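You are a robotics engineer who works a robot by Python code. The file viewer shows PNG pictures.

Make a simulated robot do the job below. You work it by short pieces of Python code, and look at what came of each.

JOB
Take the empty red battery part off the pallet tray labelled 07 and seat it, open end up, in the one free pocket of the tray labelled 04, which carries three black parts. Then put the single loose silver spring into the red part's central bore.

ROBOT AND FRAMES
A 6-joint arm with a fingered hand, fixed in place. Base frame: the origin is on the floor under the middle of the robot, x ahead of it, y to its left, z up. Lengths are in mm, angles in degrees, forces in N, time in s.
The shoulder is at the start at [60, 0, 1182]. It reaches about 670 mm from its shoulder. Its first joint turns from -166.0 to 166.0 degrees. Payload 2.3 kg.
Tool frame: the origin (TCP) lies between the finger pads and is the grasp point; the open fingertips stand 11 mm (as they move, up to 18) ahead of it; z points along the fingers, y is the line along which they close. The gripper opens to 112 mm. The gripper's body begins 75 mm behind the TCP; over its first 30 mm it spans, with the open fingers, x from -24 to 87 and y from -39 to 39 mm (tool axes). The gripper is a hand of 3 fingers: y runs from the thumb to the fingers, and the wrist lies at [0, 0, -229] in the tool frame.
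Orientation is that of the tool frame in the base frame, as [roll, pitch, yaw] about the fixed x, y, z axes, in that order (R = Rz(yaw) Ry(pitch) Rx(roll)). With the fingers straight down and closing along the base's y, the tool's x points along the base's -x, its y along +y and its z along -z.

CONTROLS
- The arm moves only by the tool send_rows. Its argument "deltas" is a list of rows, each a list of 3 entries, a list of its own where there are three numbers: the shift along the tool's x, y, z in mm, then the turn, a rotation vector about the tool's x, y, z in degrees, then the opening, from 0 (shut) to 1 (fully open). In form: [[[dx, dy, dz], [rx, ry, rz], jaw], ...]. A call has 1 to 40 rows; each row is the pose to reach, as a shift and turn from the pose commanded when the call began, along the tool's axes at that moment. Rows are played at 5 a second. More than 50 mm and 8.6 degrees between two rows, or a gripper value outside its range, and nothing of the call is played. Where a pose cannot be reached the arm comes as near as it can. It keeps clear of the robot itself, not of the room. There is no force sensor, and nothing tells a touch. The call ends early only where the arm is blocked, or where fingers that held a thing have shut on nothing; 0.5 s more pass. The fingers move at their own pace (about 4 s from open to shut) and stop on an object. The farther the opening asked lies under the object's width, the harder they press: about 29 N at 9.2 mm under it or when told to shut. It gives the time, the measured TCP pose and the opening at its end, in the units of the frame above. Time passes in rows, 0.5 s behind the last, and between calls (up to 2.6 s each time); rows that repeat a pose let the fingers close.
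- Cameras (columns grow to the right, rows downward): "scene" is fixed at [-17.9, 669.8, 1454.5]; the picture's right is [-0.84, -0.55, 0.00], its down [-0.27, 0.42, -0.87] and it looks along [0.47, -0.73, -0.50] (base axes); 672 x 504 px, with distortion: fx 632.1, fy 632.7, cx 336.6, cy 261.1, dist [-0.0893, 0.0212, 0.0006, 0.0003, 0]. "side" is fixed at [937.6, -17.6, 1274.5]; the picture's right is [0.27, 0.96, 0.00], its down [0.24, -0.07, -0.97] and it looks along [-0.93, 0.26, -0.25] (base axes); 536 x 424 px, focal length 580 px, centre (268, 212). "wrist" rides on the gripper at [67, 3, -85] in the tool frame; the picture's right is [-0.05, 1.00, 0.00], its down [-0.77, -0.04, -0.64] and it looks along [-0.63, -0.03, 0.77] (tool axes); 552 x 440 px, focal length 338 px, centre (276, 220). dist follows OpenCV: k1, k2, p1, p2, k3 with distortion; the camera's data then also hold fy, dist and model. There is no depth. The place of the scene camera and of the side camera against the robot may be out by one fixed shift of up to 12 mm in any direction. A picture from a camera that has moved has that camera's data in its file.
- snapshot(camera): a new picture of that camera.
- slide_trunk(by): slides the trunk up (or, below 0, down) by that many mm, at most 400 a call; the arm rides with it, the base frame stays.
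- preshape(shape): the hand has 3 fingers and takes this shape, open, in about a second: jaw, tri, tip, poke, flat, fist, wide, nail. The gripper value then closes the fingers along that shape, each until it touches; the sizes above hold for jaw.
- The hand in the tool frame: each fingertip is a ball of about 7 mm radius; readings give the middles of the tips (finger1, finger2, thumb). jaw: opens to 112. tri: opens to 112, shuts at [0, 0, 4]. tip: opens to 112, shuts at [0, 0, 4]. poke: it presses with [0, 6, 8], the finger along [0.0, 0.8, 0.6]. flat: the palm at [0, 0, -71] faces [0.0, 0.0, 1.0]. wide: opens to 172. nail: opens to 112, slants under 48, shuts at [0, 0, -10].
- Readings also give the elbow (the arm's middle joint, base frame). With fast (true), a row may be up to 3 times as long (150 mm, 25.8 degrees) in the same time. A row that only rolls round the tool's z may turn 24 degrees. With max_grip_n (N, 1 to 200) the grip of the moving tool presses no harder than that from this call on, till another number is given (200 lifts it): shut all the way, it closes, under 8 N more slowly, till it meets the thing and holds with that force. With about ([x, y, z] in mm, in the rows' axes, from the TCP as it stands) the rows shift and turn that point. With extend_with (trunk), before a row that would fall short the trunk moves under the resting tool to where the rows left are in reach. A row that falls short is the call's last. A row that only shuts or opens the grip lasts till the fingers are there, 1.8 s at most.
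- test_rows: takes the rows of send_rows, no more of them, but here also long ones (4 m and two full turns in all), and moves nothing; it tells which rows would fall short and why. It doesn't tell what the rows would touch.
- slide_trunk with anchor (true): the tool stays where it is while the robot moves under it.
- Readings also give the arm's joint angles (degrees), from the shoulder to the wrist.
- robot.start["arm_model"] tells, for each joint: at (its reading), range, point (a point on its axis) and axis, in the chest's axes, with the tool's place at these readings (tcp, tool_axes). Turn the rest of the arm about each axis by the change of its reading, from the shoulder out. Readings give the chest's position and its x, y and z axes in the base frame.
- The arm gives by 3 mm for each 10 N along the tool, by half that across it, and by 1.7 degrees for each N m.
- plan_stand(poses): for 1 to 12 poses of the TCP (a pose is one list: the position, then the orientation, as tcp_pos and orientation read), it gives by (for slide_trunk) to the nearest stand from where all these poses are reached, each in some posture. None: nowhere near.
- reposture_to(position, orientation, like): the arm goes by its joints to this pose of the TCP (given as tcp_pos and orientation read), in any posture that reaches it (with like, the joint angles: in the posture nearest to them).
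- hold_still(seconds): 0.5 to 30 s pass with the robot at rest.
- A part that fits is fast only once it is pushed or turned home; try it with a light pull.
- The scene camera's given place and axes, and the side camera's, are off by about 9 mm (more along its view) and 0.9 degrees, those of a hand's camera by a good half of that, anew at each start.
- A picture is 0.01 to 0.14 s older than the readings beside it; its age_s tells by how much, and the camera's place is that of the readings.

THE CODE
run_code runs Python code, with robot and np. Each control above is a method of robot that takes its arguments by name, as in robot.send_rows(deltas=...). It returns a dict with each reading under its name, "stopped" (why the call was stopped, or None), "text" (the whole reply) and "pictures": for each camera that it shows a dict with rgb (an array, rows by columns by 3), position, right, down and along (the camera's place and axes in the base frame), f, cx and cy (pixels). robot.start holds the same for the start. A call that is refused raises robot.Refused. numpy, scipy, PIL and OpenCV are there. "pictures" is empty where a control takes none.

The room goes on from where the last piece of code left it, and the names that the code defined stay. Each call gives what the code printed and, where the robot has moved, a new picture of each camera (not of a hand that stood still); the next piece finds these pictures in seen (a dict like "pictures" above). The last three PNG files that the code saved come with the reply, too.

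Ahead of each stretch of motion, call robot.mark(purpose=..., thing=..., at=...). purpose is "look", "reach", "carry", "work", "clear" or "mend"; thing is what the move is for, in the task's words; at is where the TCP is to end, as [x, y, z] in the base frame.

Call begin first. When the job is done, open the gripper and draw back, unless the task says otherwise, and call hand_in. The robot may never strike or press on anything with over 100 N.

Request:
begin()

```text
The code runs in /workdir/runs/start0.
time: 0.0
tcp_pos: [324.9, -20.0, 1174.0]
orientation: [180.0, 0.2, 180.0]
gripper_width: 111.9
shape: jaw
fingertips: [[10.0, 62.1, 5.0], [-10.0, 62.2, 5.1], [-0.1, -62.2, 4.5]]
joint angles: [4.7, 5.9, 0.0, 93.2, -29.5, 97.1, -124.2]
elbow: [110.9, -5.4, 1406.5]
trunk travel left (down, up): [-537.0, 53.0]
chest position: [-0.8, 2.3, 1182.3]
chest axes: [[1.0, 0.0, 0.0006], [0.0, 1.0, -0.0011], [-0.0006, 0.0011, 1.0]]
at 0 s; pictures: scene, wrist, side
```

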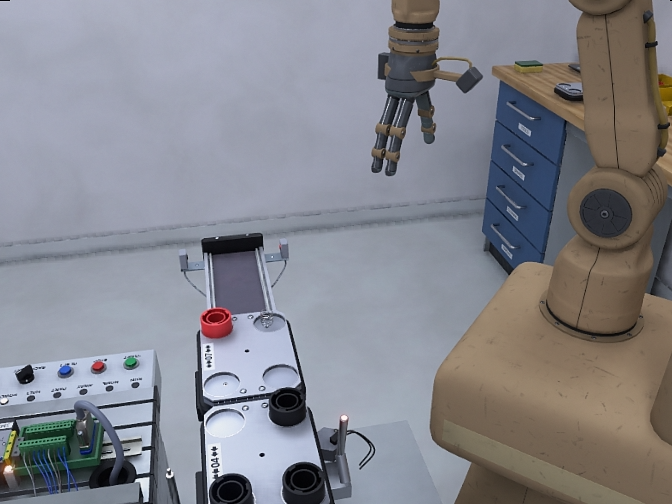

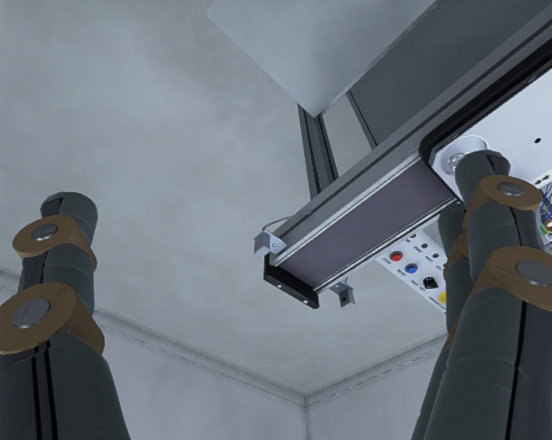

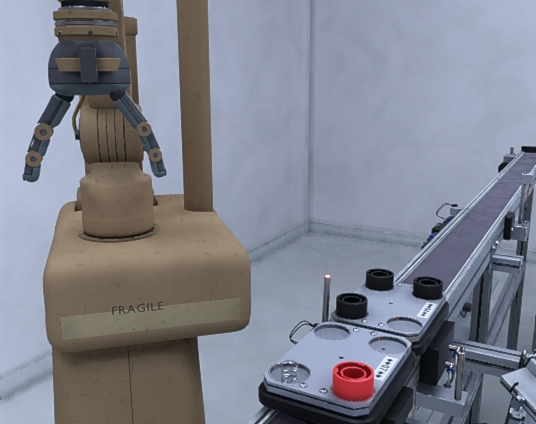

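```python
from PIL import Image
import cv2
print(robot.start.keys())
P=robot.start['pictures']
for k,v in P.items():
    print(k,{a:b for a,b in v.items() if a!='rgb'})
print(robot.start['arm_model'])
def crop(img,box,s,name):
    im=Image.fromarray(img).crop(box); im=im.resize((im.width*s,im.height*s),Image.BICUBIC); im.save(name)
crop(P['scene']['rgb'],(180,290,360,504),5,'a.png')
crop(P['side']['rgb'],(250,255,460,424),5,'b.png')
crop(P['wrist']['rgb'],(380,60,552,260),5,'c.png')
```

```text
dict_keys(['stopped', 'text', 'time', 'tcp_pos', 'orientation', 'gripper_width', 'shape', 'fingertips', 'joint angles', 'elbow', 'trunk travel left (down, up)', 'chest position', 'chest axes', 'pictures', 'arm_model'])
scene {'position': array([ -17.9,  669.8, 1454.5]), 'right': array([-0.8371, -0.5471,  0.    ]), 'down': array([-0.2729,  0.4175, -0.8668]), 'along': array([ 0.4742, -0.7255, -0.4987]), 'f': 632.1, 'cx': 336.6, 'cy': 261.1, 'fy': 632.7, 'dist': array([-0.0893,  0.0212,  0.0006,  0.0003,  0.    ]), 'model': 'radial', 'age_s': 0.08}
wrist {'position': array([ 258.7,  -17.5, 1260.3]), 'right': array([ 4.680e-02,  9.989e-01, -9.000e-04]), 'down': array([ 0.7708, -0.0355,  0.636 ]), 'along': array([ 0.6353, -0.0305, -0.7716]), 'f': 337.9, 'cx': 276.0, 'cy': 220.0, 'age_s': 0.03}
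side {'position': array([ 937.6,  -17.6, 1274.5]), 'right': array([0.2703, 0.9628, 0.    ]), 'down': array([ 0.24  , -0.0674, -0.9684]), 'along': array([-0.9324,  0.2618, -0.2493]), 'f': 579.6, 'cx': 268.0, 'cy': 212.0, 'age_s': 0.089}
{'at': [4.7, 5.86, 0.0, 93.18, -29.47, 97.09, -124.18], 'range': [[-164.0, 164.0], [-84.0, 118.0], [0.0, 0.0], [2.0, 147.0], [-164.0, 164.0], [-164.0, 164.0], [-172.0, 172.0]], 'point': [[60.6, -1.2, -141.2], [60.7, -1.3, 0.1], [67.7, -2.0, 68.3], [113.9, -5.9, 224.6], [185.1, -11.8, 243.5], [326.4, -23.4, 220.9], [326.4, -23.2, 150.9]], 'axis': [[-0.0006, 0.0011, -1.0], [0.0819, 0.9966, 0.0011], [0.0, 0.0, 0.0], [0.0819, 0.9966, 0.0011], [0.9842, -0.0807, -0.1577], [0.487, 0.7169, -0.4988], [0.0, 0.0019, -1.0]], 'slides': [False, False, False, False, False, False, False], 'tcp': [326.5, -22.9, -7.8], 'tool_axes': [[-1.0, 0.0008, 0.0], [0.0008, 1.0, 0.0019], [0.0, 0.0019, -1.0]]}
at 0 s; pictures: a.png, b.png, c.png
```

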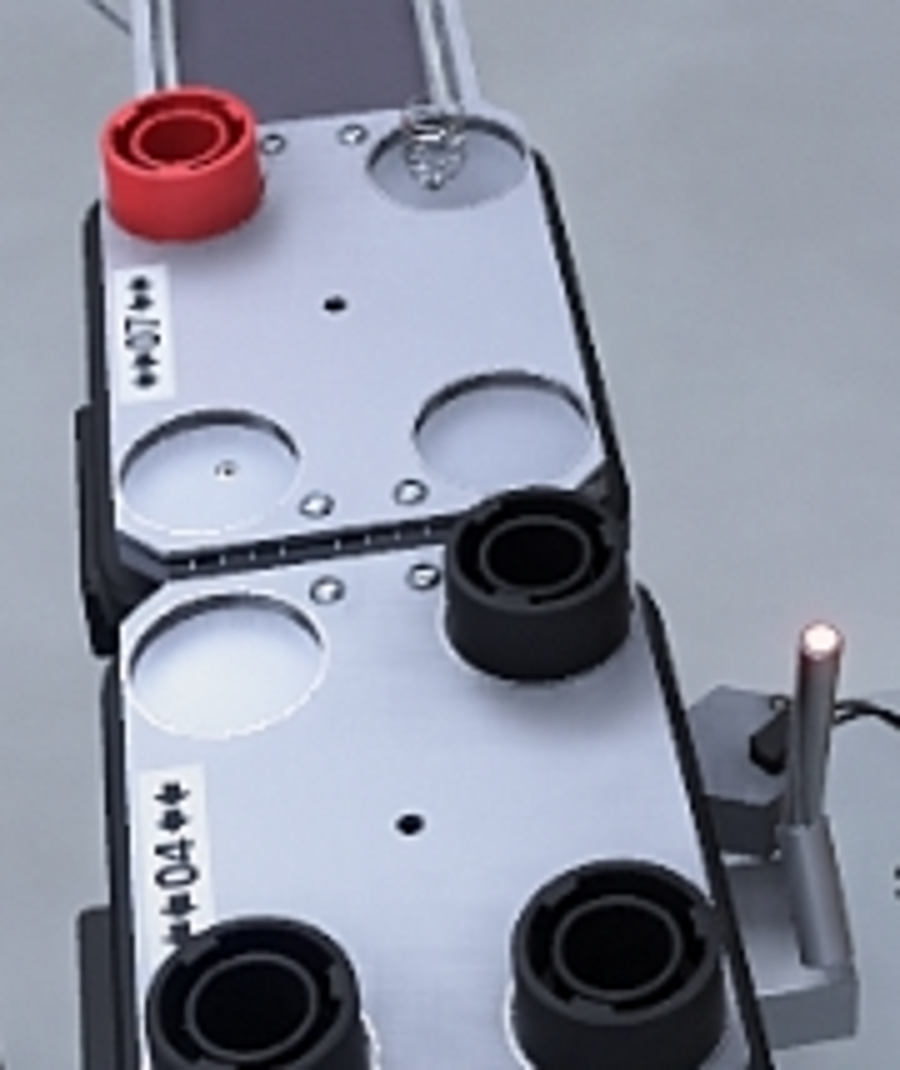

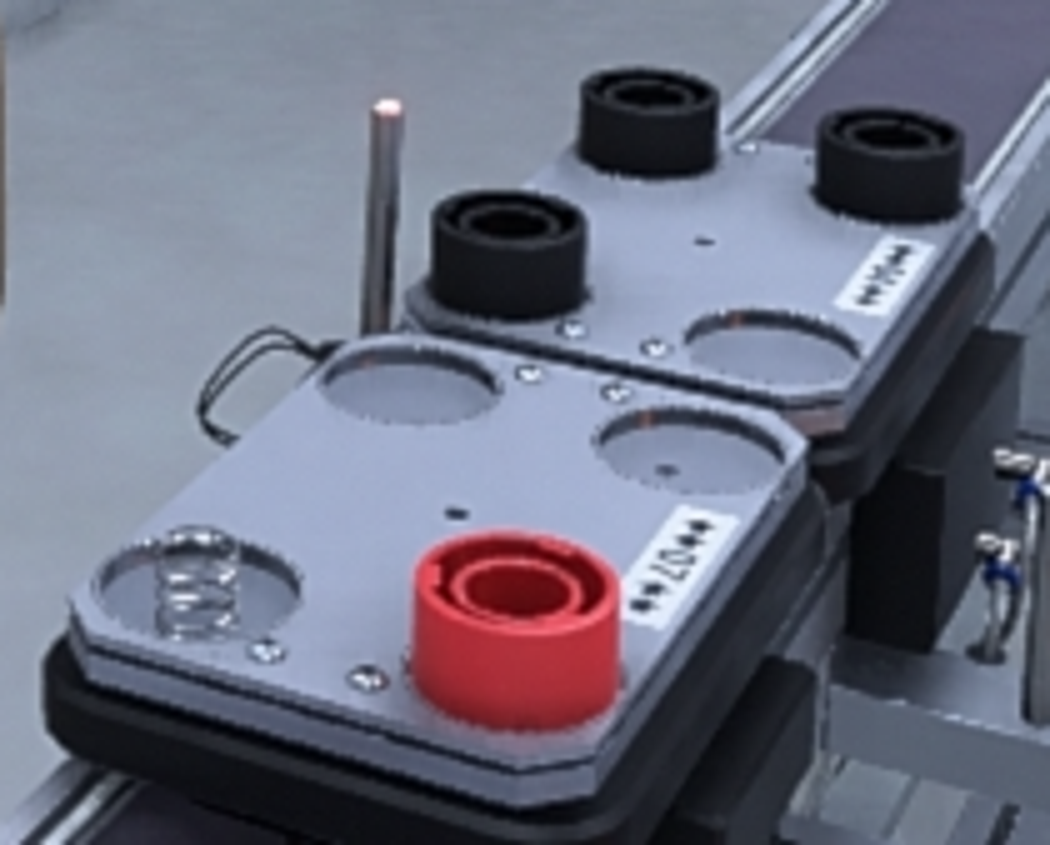

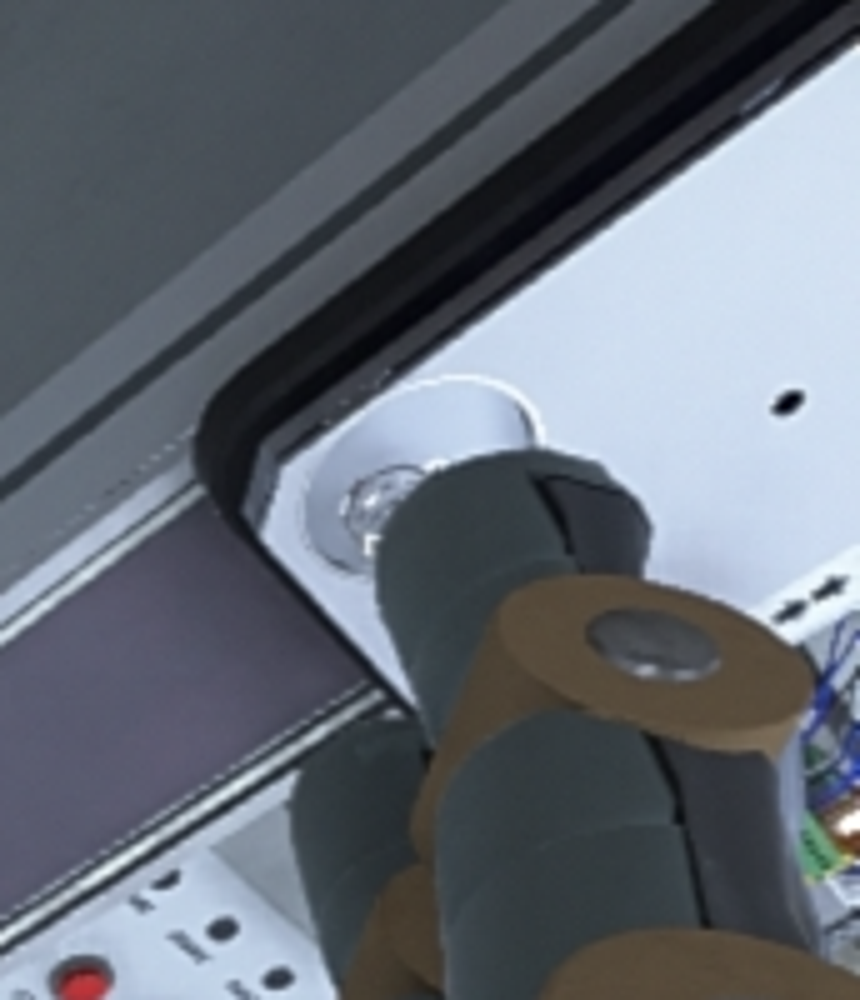

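```python
from scipy.spatial.transform import Rotation as Rot
from scipy.optimize import least_squares
def Kof(c): return np.array([[c['f'],0,c['cx']],[0,c.get('fy',c['f']),c['cy']],[0,0,1.]])
def Rof(c):
    M=np.array([c['right'],c['down'],c['along']],float)
    u,s,vt=np.linalg.svd(M); return u@vt
def ray(c,uv):
    d=np.array(c.get('dist',np.zeros(5)),float)
    p=cv2.undistortPoints(np.array([[uv]],float),Kof(c),d)[0,0]
    v=Rof(c).T@np.array([p[0],p[1],1]); return np.array(c['position'],float),v/np.linalg.norm(v)
def proj(c,X):
    X=np.atleast_2d(np.array(X,float))
    q=(X-c['position'])@Rof(c).T
    d=np.array(c.get('dist',np.zeros(5)),float)
    return cv2.projectPoints(q,np.zeros(3),np.zeros(3),Kof(c),d)[0][:,0]
def tri(*obs):
    A=np.zeros((3,3));b=np.zeros(3);rs=[]
    for c,uv in obs:
        o,v=ray(c,uv);M=np.eye(3)-np.outer(v,v);A+=M;b+=M@o;rs.append((o,M))
    X=np.linalg.solve(A,b);return X,[round(float(np.linalg.norm(M@(X-o))),1) for o,M in rs]
def onz(c,uv,z):
    o,v=ray(c,uv);return o+v*(z-o[2])/v[2]
sc,sd,wr=P['scene'],P['side'],P['wrist']
A=lambda x,y:(180+x/5-.5,290+y/5-.5)
B=lambda x,y:(250+x/5-.5,255+y/5-.5)
C=lambda x,y:(380+x/5-.5,60+y/5-.5)
pts={'hole07':(A(335,304),B(456,513)),'hole04':(A(410,824),B(704,241)),
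'redtop':(A(180,135),B(517,584)),'freep':(A(227,664),B(772,349)),
'p07a':(A(209,469),B(690,450)),'p07b':(A(504,430),B(411,384)),'p07s':(A(448,160),B(198,585)),
'blk1':(A(536,550),B(509,216)),'blk2':(A(617,942),B(650,92)),'blk3':(A(252,1000),B(890,132)),
's1':(A(272,143),B(367,679)),'s2':(A(352,133),B(266,651)),'s3':(A(317,504),B(616,392)),'s4':(A(410,491),B(529,374)),'s5':(A(327,590),B(656,348)),'s6':(A(423,576),B(571,329)),
'led':(A(821,638),B(388,106)),'sprtop':(A(433,115),B(198,540))}
for k,(a,b) in pts.items():
    X,e=tri((sc,a),(sd,b));print(k,X.round(1),e)
print(tri((sc,pts['hole07'][0]),(sd,pts['hole07'][1]),(wr,C(788,402))))
def pose(r):
    return np.array(r['tcp_pos'],float),Rot.from_euler('xyz',r['orientation'],degrees=True).as_matrix()
p,R=pose(robot.start)
tips=np.array(robot.start['fingertips'])@R.T+p
print(tips);print(proj(sc,tips),proj(sd,tips),proj(wr,tips))
crop(sc['rgb'],(350,60,490,200),6,'a.png')
crop(sd['rgb'],(10,60,190,200),6,'b.png')
```

```text
hole07 [416.3 209.8 968.7] [0.1, 0.1]
hole04 [294.5 331.3 966.7] [0.1, 0.1]
redtop [478.1 196.1 988. ] [0.1, 0.1]
freep [356.8 317.3 966. ] [0.1, 0.1]
p07a [401.7 272.6 967.5] [0.1, 0.1]
p07b [353.1 224.2 967.5] [0.5, 0.5]
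p07s [430.6 146.9 969.3] [0.2, 0.2]
blk1 [308.4 268.7 986.6] [0.2, 0.2]
blk2 [231.9 345.4 984.8] [0.0, 0.0]
blk3 [279.7 394.1 985.4] [0.2, 0.2]
s1 [474.1 167.2 970. ] [0.0, 0.0]
s2 [459.3 151.8 970. ] [0.1, 0.1]
s3 [372.2 268.6 968.3] [0.1, 0.1]
s4 [357.5 253.1 968. ] [0.1, 0.1]
s5 [352.3 288.7 967.8] [0.1, 0.1]
s6 [337.2 273.4 967.9] [0.2, 0.2]
led [239.6 262.5 991.9] [0.0, 0.0]
sprtop [435.1 145.9 981.8] [0.3, 0.3]
(array([412.85055845, 213.42312516, 970.30577866]), [1.7, 4.1, 4.0])
[[ 314.91751418   42.1        1168.96512395]
 [ 334.9177414    42.2        1168.93493759]
 [ 325.01570732  -82.2        1169.50037648]]
[[390.69614587 173.10305181]
 [376.19281632 169.72732523]
 [428.5881423  142.33160839]] [[164.80031546 164.26374176]
 [166.90055314 167.42106875]
 [ 40.54020012 171.06985854]] [[477.52154922 165.36670209]
 [458.60944401 215.72300584]
 [ 94.15525494 207.16539321]]
at 0 s; pictures: a.png, b.png
```

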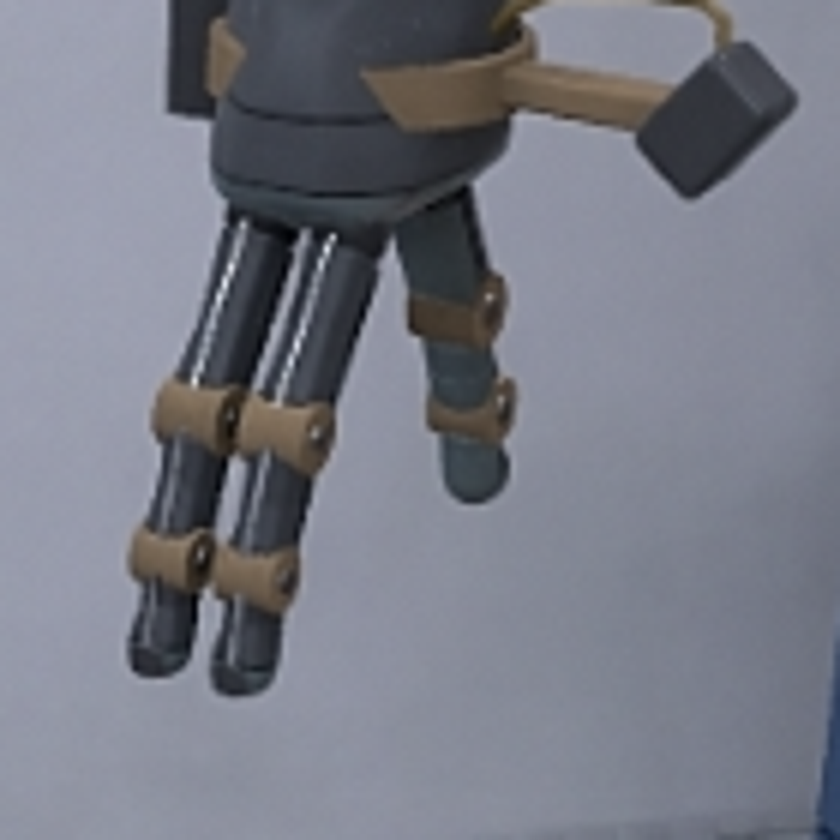

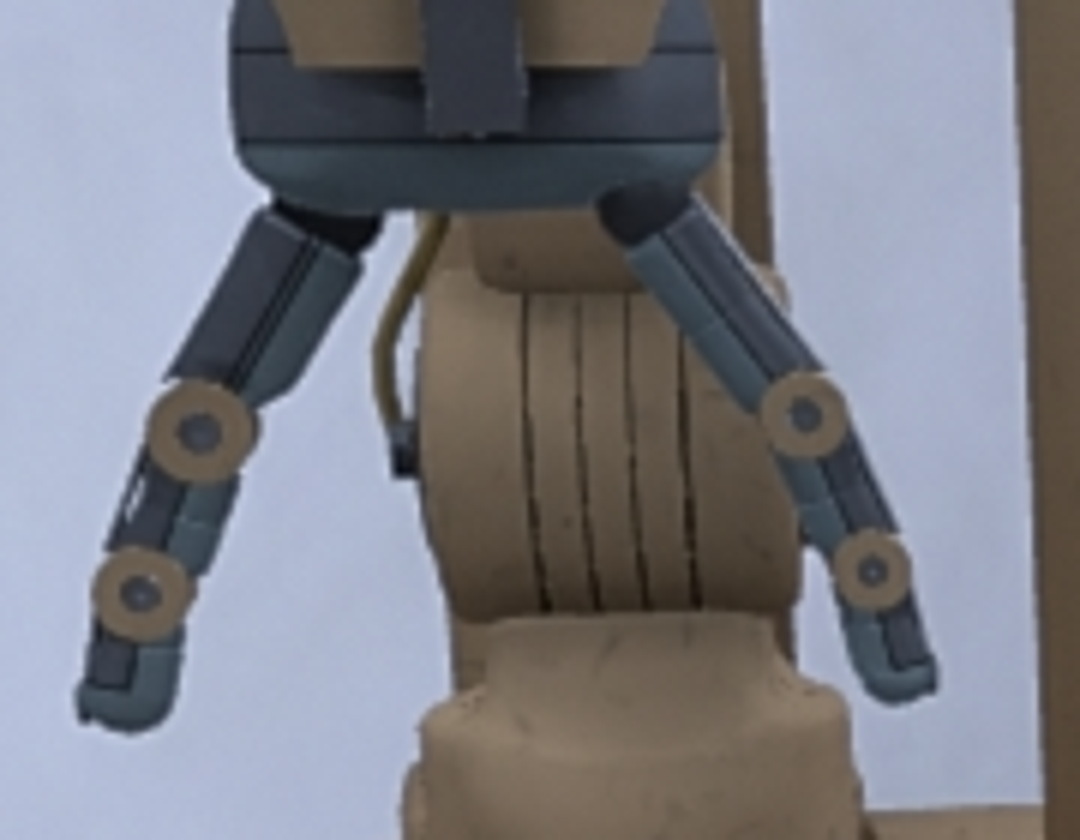

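```python
def Rtool(az,lean):
    # fingers down, tool x toward the robot along azimuth az, tips leaning outward by lean
    return Rot.from_euler('z',az,degrees=True).as_matrix()@Rot.from_euler('y',-lean,degrees=True).as_matrix()@np.diag([-1,1,-1.])
def eul(R): return Rot.from_matrix(R).as_euler('xyz',degrees=True)
print(Rtool(25,10))
def row(p0,R0,p,R,j): return [list(map(float,R0.T@(np.array(p)-p0))),list(map(float,Rot.from_matrix(R0.T@R).as_rotvec(degrees=True))),float(j)]
p0,R0=pose(robot.start)
for name,pp,az in [('red',[478,198,982],25),('redup',[470,196,1050],25),('pocket',[357,319,982],47),('pocketup',[357,319,1030],47),('spring',[435,148,982],21)]:
    for lean in (0,5,8,10,12):
        r=robot.test_rows(deltas=[row(p0,R0,pp,Rtool(az,lean),1)])
        print(name,lean,r['text'][:300].replace('\n',' | '))
crop(wr['rgb'],(0,0,552,440),2,'a.png')
crop(sd['rgb'],(262,345,382,410),10,'b.png')
crop(sc['rgb'],(195,300,295,345),12,'c.png')
```

```text
[[-0.89253894 -0.42261826  0.1573787 ]
 [-0.41619774  0.90630779  0.07338689]
 [-0.17364818  0.         -0.98480775]]
red 0 would fall short: row 1 (row 1: the arm is stretched; short by 25.0 mm and 2.0 degrees; no clear posture reaches the last pose from here; it does with the tool turned by [6.0, -14.0, 0.0] degrees about the base axes; with extend_with the robot looks for a place from which the rows are in reach) | fing
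red 5 every row is in reach | fingertips at the last pose, as now bent (base frame): [[444.0, 249.0, 977.0], [462.0, 257.0, 978.0], [505.0, 139.0, 978.0]]
red 8 every row is in reach | fingertips at the last pose, as now bent (base frame): [[444.0, 249.0, 976.0], [462.0, 257.0, 979.0], [506.0, 140.0, 978.0]]
red 10 every row is in reach | fingertips at the last pose, as now bent (base frame): [[444.0, 249.0, 976.0], [462.0, 257.0, 979.0], [506.0, 140.0, 978.0]]
red 12 every row is in reach | fingertips at the last pose, as now bent (base frame): [[444.0, 249.0, 976.0], [462.0, 257.0, 980.0], [506.0, 140.0, 978.0]]
redup 0 would fall short: row 1 (row 1: the arm is stretched; short by 24.0 mm and 2.0 degrees; no clear posture reaches the last pose from here; it does with the tool turned by [6.0, -14.0, 0.0] degrees about the base axes; with extend_with the robot looks for a place from which the rows are in reach) | fing
redup 5 every row is in reach | fingertips at the last pose, as now bent (base frame): [[436.0, 247.0, 1045.0], [454.0, 255.0, 1046.0], [498.0, 137.0, 1046.0]]
redup 8 every row is in reach | fingertips at the last pose, as now bent (base frame): [[436.0, 247.0, 1044.0], [454.0, 255.0, 1047.0], [498.0, 137.0, 1046.0]]
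redup 10 every row is in reach | fingertips at the last pose, as now bent (base frame): [[436.0, 247.0, 1044.0], [454.0, 255.0, 1047.0], [498.0, 138.0, 1046.0]]
redup 12 every row is in reach | fingertips at the last pose, as now bent (base frame): [[437.0, 247.0, 1044.0], [454.0, 255.0, 1048.0], [498.0, 138.0, 1046.0]]
pocket 0 every row is in reach | fingertips at the last pose, as now bent (base frame): [[305.0, 352.0, 978.0], [319.0, 367.0, 978.0], [404.0, 274.0, 979.0]]
pocket 5 every row is in reach | fingertips at the last pose, as now bent (base frame): [[306.0, 353.0, 977.0], [319.0, 367.0, 979.0], [404.0, 275.0, 979.0]]
pocket 8 every row is in reach | fingertips at the last pose, as now bent (base frame): [[306.0, 353.0, 977.0], [319.0, 368.0, 979.0], [404.0, 275.0, 979.0]]
pocket 10 every row is in reach | fingertips at the last pose, as now bent (base frame): [[306.0, 353.0, 976.0], [320.0, 368.0, 980.0], [404.0, 275.0, 979.0]]
pocket 12 every row is in reach | fingertips at the last pose, as now bent (base frame): [[306.0, 353.0, 976.0], [320.0, 368.0, 980.0], [404.0, 275.0, 979.0]]
pocketup 0 every row is in reach | fingertips at the last pose, as now bent (base frame): [[306.0, 352.0, 1026.0], [319.0, 367.0, 1026.0], [404.0, 274.0, 1027.0]]
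pocketup 5 every row is in reach | fingertips at the last pose, as now bent (base frame): [[306.0, 353.0, 1025.0], [319.0, 367.0, 1027.0], [404.0, 275.0, 1027.0]]
pocketup 8 every row is in reach | fingertips at the last pose, as now bent (base frame): [[306.0, 353.0, 1025.0], [320.0, 368.0, 1027.0], [404.0, 275.0, 1027.0]]
pocketup 10 every row is in reach | fingertips at the last pose, as now bent (base frame): [[306.0, 353.0, 1024.0], [320.0, 368.0, 1028.0], [404.0, 275.0, 1027.0]]
pocketup 12 every row is in reach | fingertips at the last pose, as now bent (base frame): [[306.0, 353.0, 1024.0], [320.0, 368.0, 1028.0], [404.0, 275.0, 1027.0]]
spring 0 every row is in reach | fingertips at the last pose, as now bent (base frame): [[404.0, 201.0, 978.0], [423.0, 208.0, 977.0], [458.0, 88.0, 978.0]]
spring 5 every row is in reach | fingertips at the last pose, as now bent (base frame): [[404.0, 201.0, 977.0], [423.0, 208.0, 978.0], [458.0, 88.0, 978.0]]
spring 8 every row is in reach | fingertips at the last pose, as now bent (base frame): [[405.0, 201.0, 976.0], [423.0, 208.0, 979.0], [458.0, 88.0, 978.0]]
spring 10 every row is in reach | fingertips at the last pose, as now bent (base frame): [[405.0, 201.0, 976.0], [423.0, 208.0, 979.0], [459.0, 88.0, 978.0]]
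spring 12 every row is in reach | fingertips at the last pose, as now bent (base frame): [[405.0, 201.0, 976.0], [423.0, 208.0, 980.0], [459.0, 88.0, 978.0]]
at 0 s; pictures: scene, wrist, side, a.png, b.png, c.png
```

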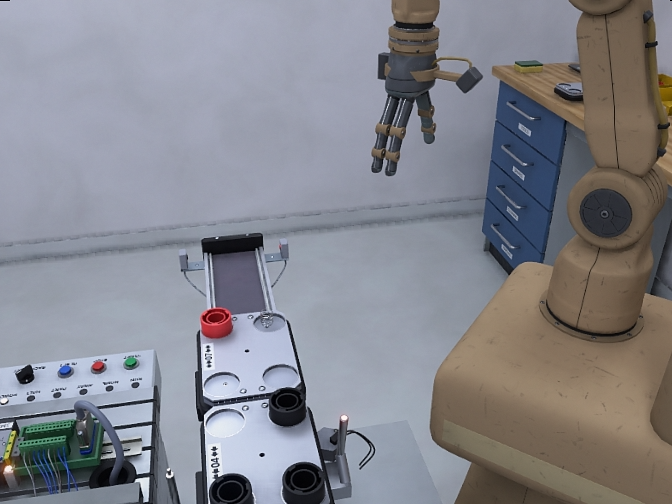

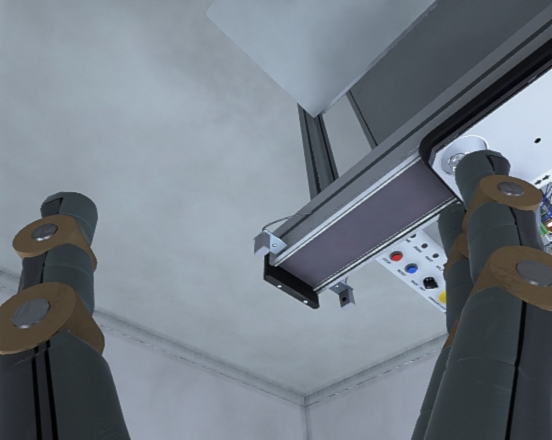

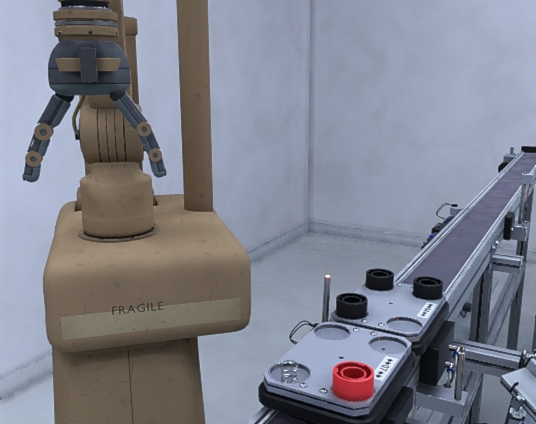

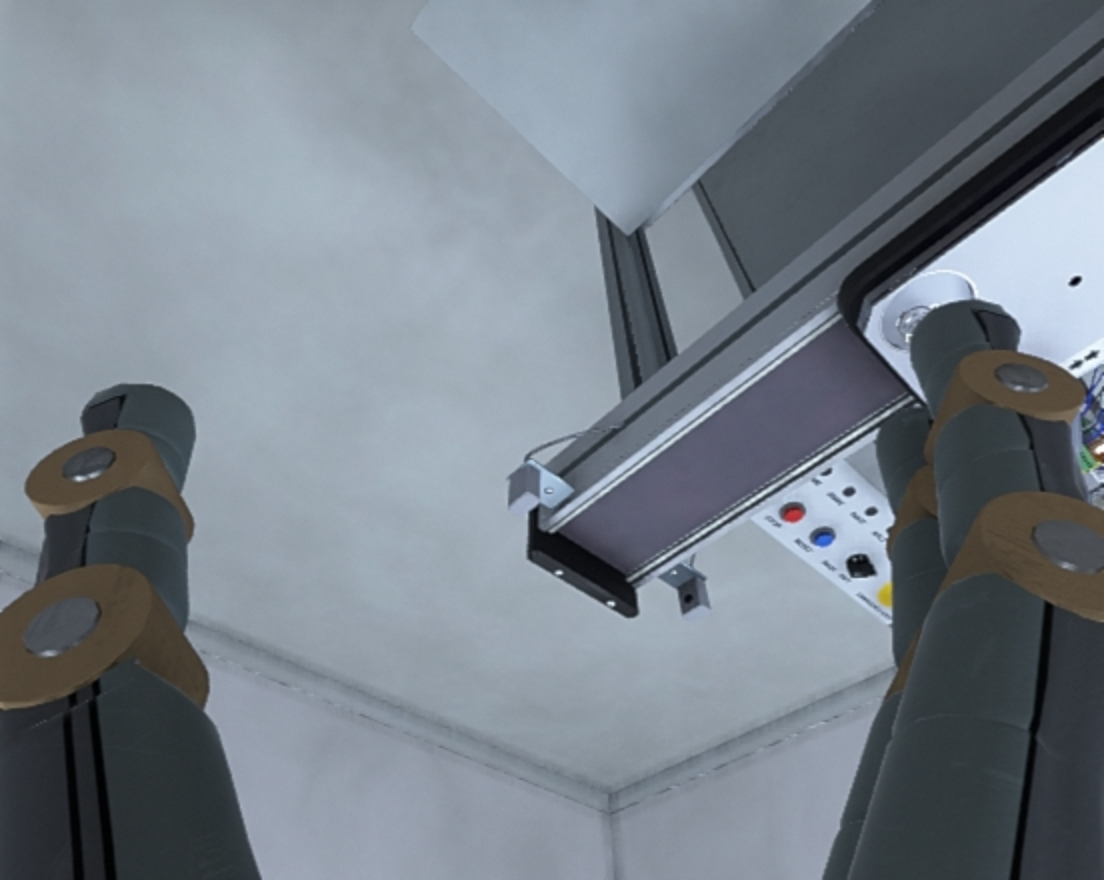

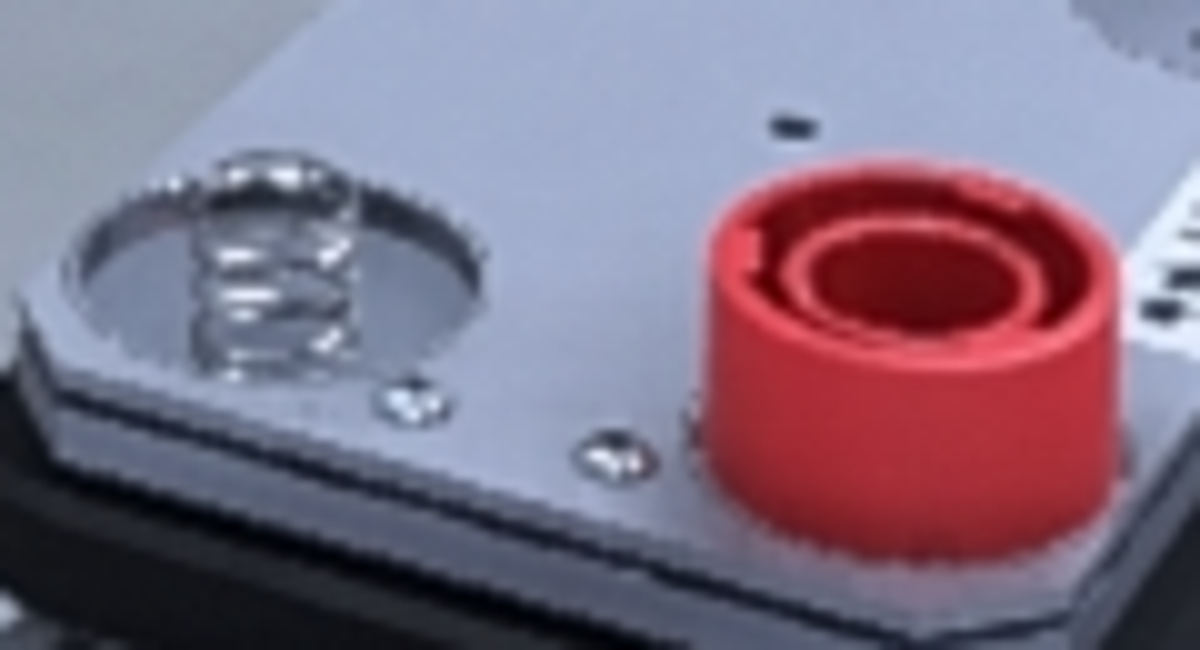

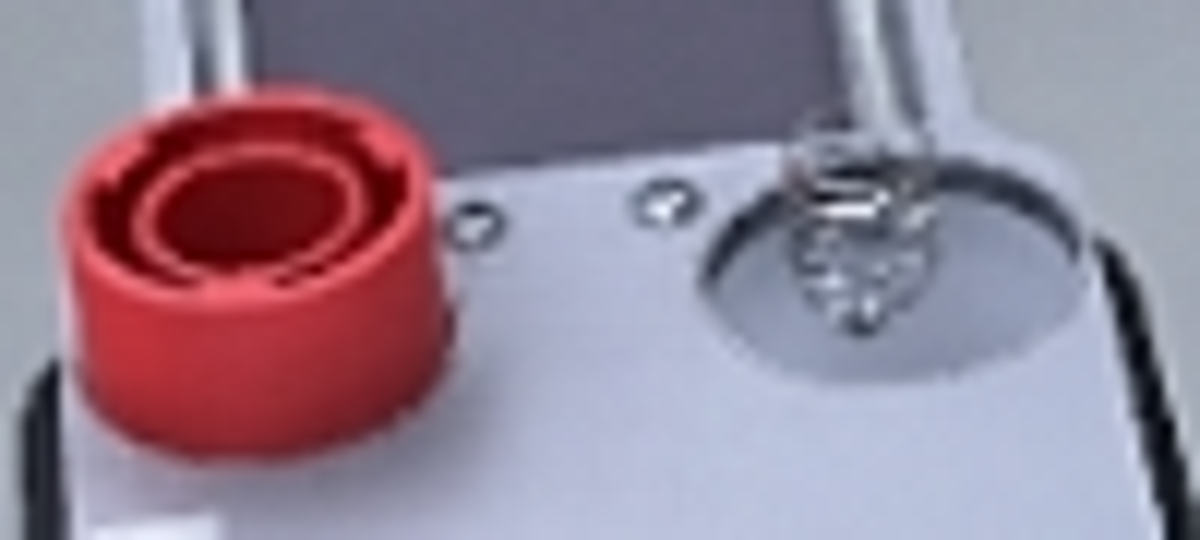

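```python
from scipy.spatial.transform import Slerp
from scipy.interpolate import CubicSpline
cmd={'p':p0.copy(),'R':Rtool(0,0),'j':1.0}
log=[(robot.start,P)]
def bez(ctrl,s):
    c=[np.array(x,float) for x in ctrl]
    while len(c)>1: c=[(1-s)*a+s*b for a,b in zip(c[:-1],c[1:])]
    return c[0]
def path(p,R=None,j=None,n=10,via=(),frm=None):
    f=frm or cmd
    R=f['R'] if R is None else R; j=f['j'] if j is None else j
    sl=Slerp([0,1],Rot.from_matrix([f['R'],R]));out=[]
    for i in range(1,n+1):
        t=i/n;s=t*t*(3-2*t)
        out.append((bez([f['p'],*via,p],s),sl(s).as_matrix(),f['j']+(j-f['j'])*t))
    return out
def play(seq,test=True,**kw):
    rows=[row(cmd['p'],cmd['R'],p,R,min(1,max(0,j))) for p,R,j in seq]
    if test:
        t=robot.test_rows(deltas=rows)['text']
        if 'every row is in reach' not in t: print(t);raise Exception('reach')
    r=robot.send_rows(deltas=rows,**kw)
    cmd.update(p=np.array(seq[-1][0],float),R=seq[-1][1],j=seq[-1][2])
    print(r['text']);print('stopped',r['stopped'],'cmd',cmd['p'].round(1),eul(cmd['R']).round(1))
    return r
robot.mark(purpose='reach',thing='red battery part',at=[476,200,982])
r=play(path([415,172,1085],Rtool(25,8),0.62,n=14,via=[[380,90,1150]]))
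```

```text
time: 3.9
tcp_pos: [416.1, 169.0, 1084.7]
orientation: [179.8, 8.0, -155.4]
gripper_width: 69.9
shape: jaw
fingertips: [[10.7, 40.8, 5.2], [-10.1, 41.7, 4.7], [-0.1, -42.3, 4.3]]
joint angles: [-25.3, 34.2, 0.0, 75.4, -20.4, 73.5, -109.9]
elbow: [199.8, 66.8, 1357.1]
joints allow a turn about the tool's z of: [280.0, -60.0]
trunk travel left (down, up): [-537.0, 53.0]
chest position: [-0.4, 1.5, 1181.4]
chest axes: [[1.0, 0.0, 0.0003], [0.0, 1.0, -0.0016], [-0.0003, 0.0016, 1.0]]
stopped None cmd [ 415.  172. 1085.] [-180.    8. -155.]
at 4 s; pictures: scene, wrist, side
```

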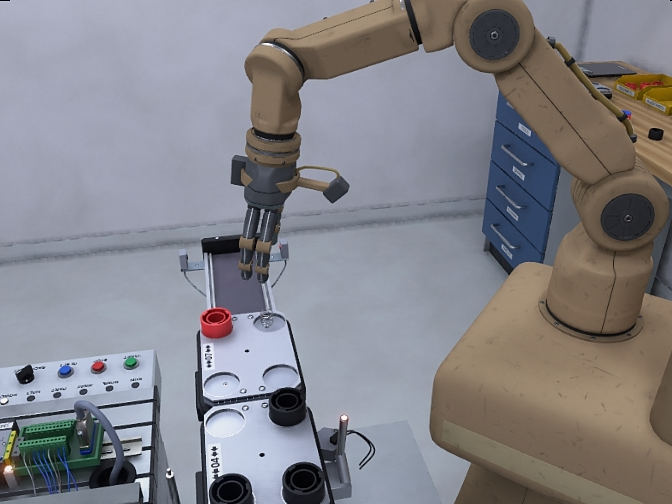

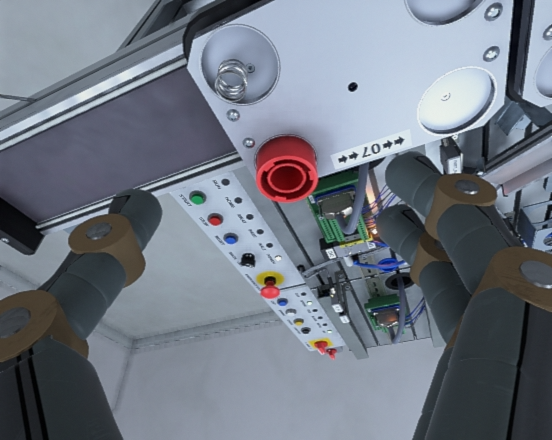

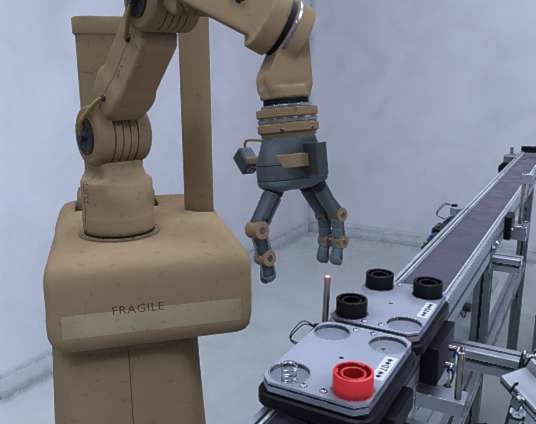

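```python
S1=dict(seen);r1=r
log.append((r,S1))
print({a:b for a,b in S1['wrist'].items() if a!='rgb'}); print(r['pictures'].keys())
for rr,S in log:
    p,R=pose(rr);w=S['wrist']
    print(R.T@(w['position']-p),(Rof(w)@R).round(4))
crop(S1['wrist']['rgb'],(180,0,380,220),5,'a.png')
crop(S1['wrist']['rgb'],(372,0,552,160),6,'b.png')
im=Image.new('RGB',(1400,800))
im.paste(Image.fromarray(S1['scene']['rgb']).crop((225,195,295,295)).resize((560,800),Image.BICUBIC),(0,0))
im.paste(Image.fromarray(S1['side']['rgb']).crop((247,190,352,290)).resize((840,800),Image.BICUBIC),(560,0))
im.save('c.png')
```

```text
{'position': array([ 343. ,  141.4, 1160.2]), 'right': array([-0.3767,  0.9263,  0.0091]), 'down': array([0.6286, 0.2484, 0.737 ]), 'along': array([ 0.6805,  0.2833, -0.6758]), 'f': 337.9, 'cx': 276.0, 'cy': 220.0, 'age_s': 0.031}
dict_keys([])
[ 65.89835347   2.5        -86.53055535] [[-0.0468  0.9989  0.0011]
 [-0.773  -0.0355 -0.6334]
 [-0.6326 -0.0305  0.7739]]
[ 66.68829239   5.63402686 -85.59526505] [[-4.400e-02  9.990e-01  5.000e-04]
 [-7.709e-01 -3.360e-02 -6.360e-01]
 [-6.354e-01 -2.830e-02  7.717e-01]]
at 4 s; pictures: a.png, b.png, c.png
```

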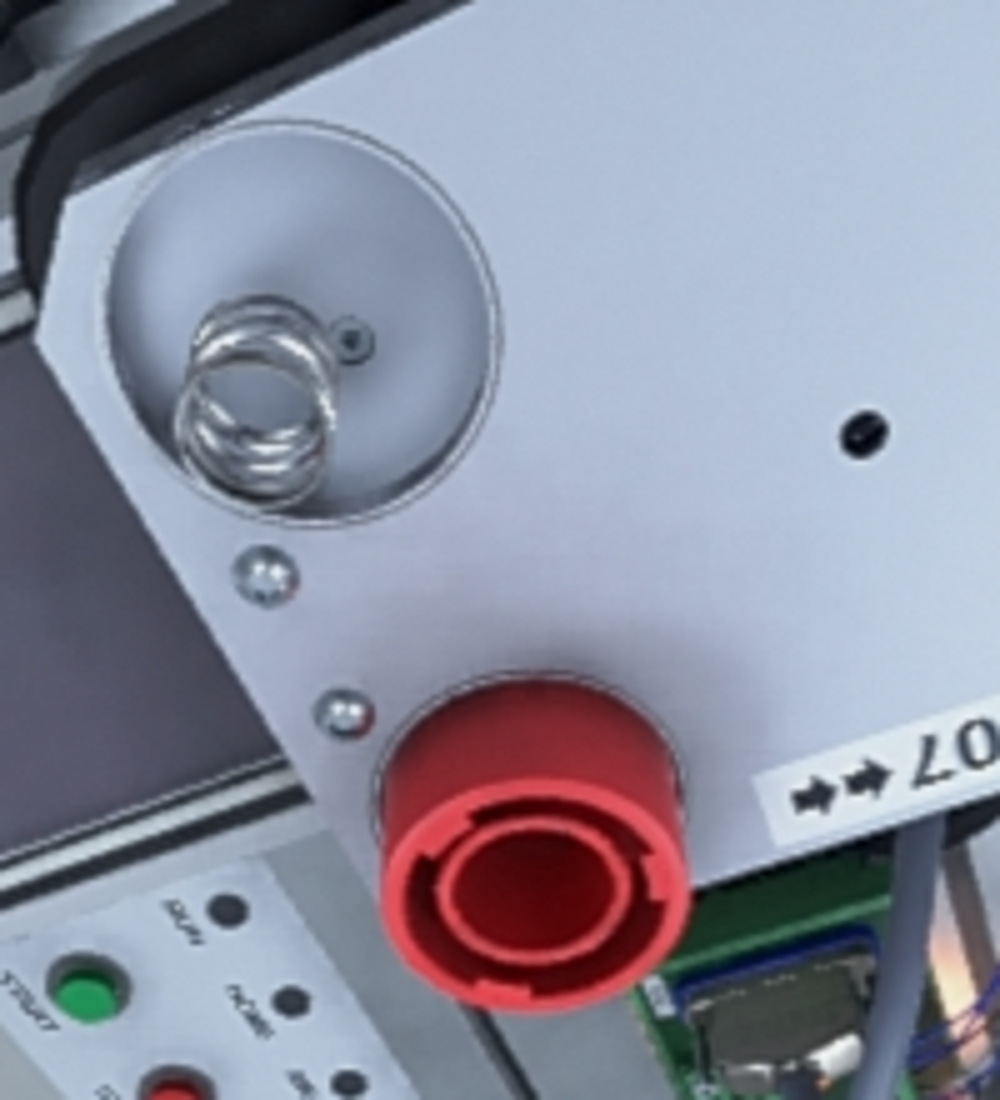

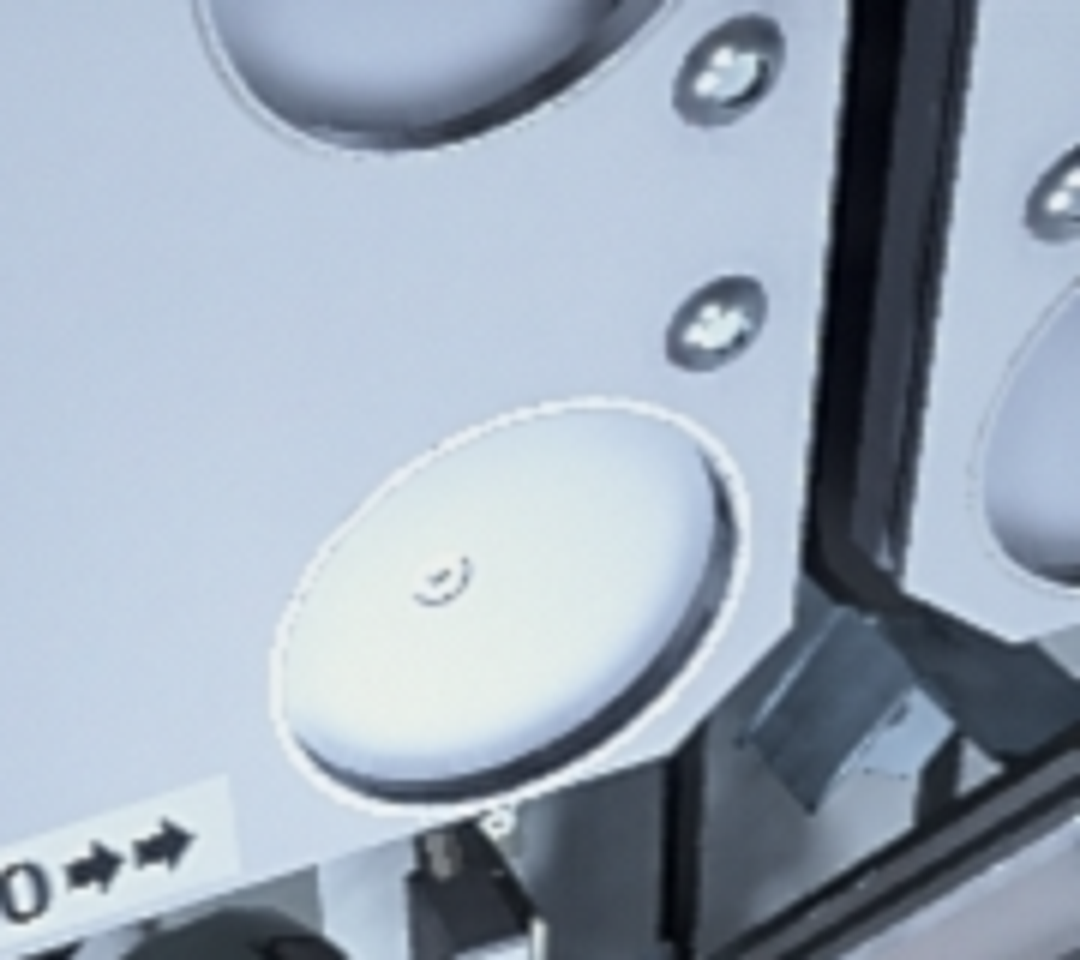

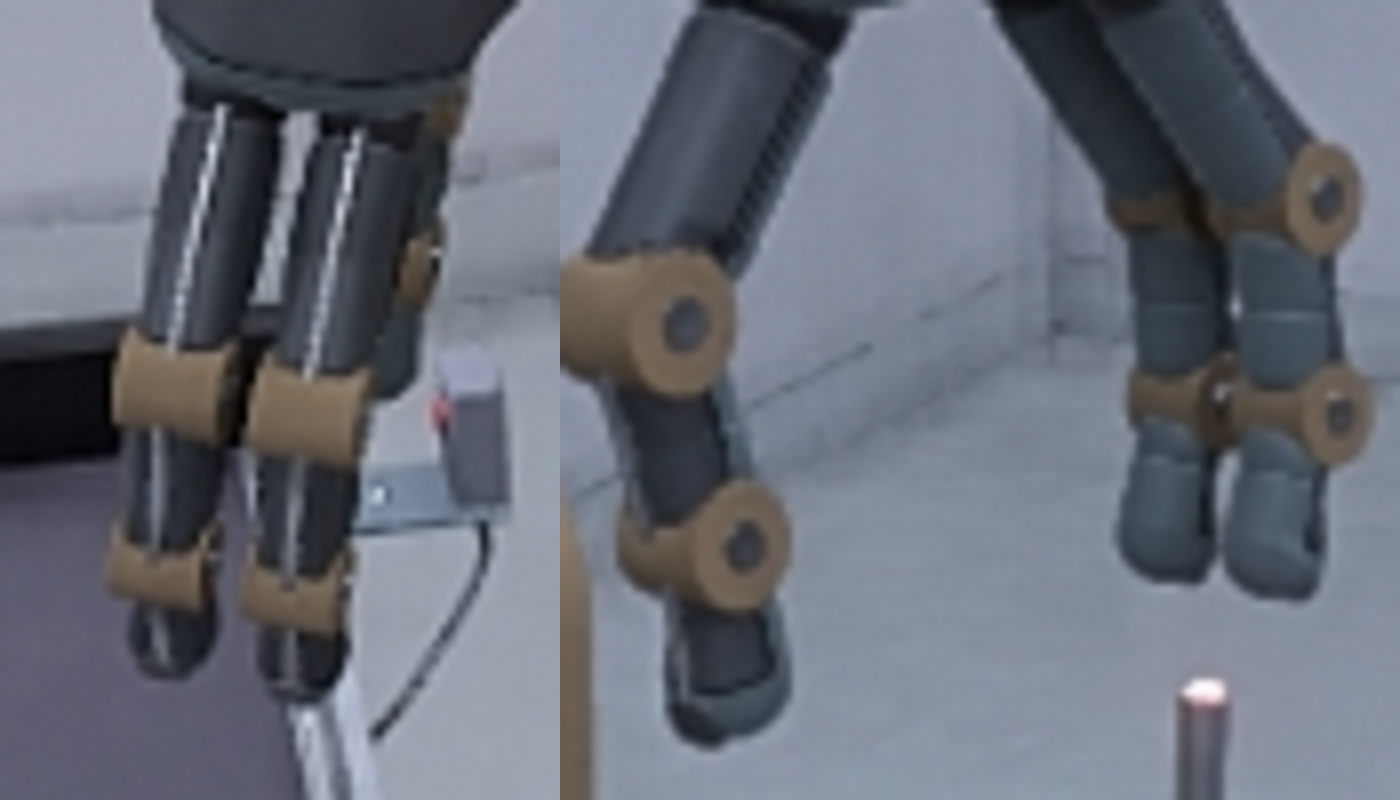

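```python
s=robot.snapshot(camera='wrist');print(s['text']);print(s.keys())
print({a:b for a,b in s['pictures']['wrist'].items() if a!='rgb'})
w=s['pictures']['wrist']
print(cmd['R'].T@(w['position']-cmd['p']),(Rof(w)@cmd['R']).round(4))
g=lambda x:cv2.cvtColor(x,cv2.COLOR_RGB2GRAY).astype(np.float32)
print(cv2.phaseCorrelate(g(w['rgb'])[:150,150:500],g(S1['wrist']['rgb'])[:150,150:500]))
am=robot.start['arm_model']
def fk(r):
    q=np.array(r['joint angles'])-am['at'];Rr=np.eye(3);t=np.zeros(3)
    for a,pt,ax in zip(q,am['point'],am['axis']):
        ax=np.array(ax,float)
        if np.linalg.norm(ax)<.1: continue
        Q=Rot.from_rotvec(ax/np.linalg.norm(ax)*a,degrees=True).as_matrix();pt=np.array(pt)
        t=t+Rr@(pt-Q@pt);Rr=Rr@Q
    Cx=np.array(r['chest axes']).T
    return Cx@(Rr@am['tcp']+t)+r['chest position'],Cx@Rr@np.array(am['tool_axes']).T
for rr,_ in log:
    p,R=fk(rr);print(p.round(1),eul(R).round(2),rr['tcp_pos'],rr['orientation'])
```

```text
taken
dict_keys(['stopped', 'text', 'taken', 'pictures'])
{'position': array([ 343. ,  141.4, 1160.2]), 'right': array([-0.3767,  0.9263,  0.0091]), 'down': array([0.6286, 0.2484, 0.737 ]), 'along': array([ 0.6805,  0.2833, -0.6758]), 'f': 337.9, 'cx': 276.0, 'cy': 220.0, 'age_s': 0.031}
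[ 66.95955879   2.69549656 -85.34958574] [[-0.0509  0.9987 -0.002 ]
 [-0.7707 -0.0405 -0.636 ]
 [-0.6352 -0.0308  0.7717]]
((-0.032660917668493994, -0.0032703482227134373), 0.9970385807178639)
[ 325.6  -20.7 1174.5] [ 1.7997e+02 -3.0000e-02  1.7997e+02] [324.9, -20.0, 1174.0] [180.0, 0.2, 180.0]
[ 416.6  168.9 1084.6] [ 179.86    7.96 -155.32] [416.1, 169.0, 1084.7] [179.8, 8.0, -155.4]
at 4 s; pictures: none, as the robot has not moved
```

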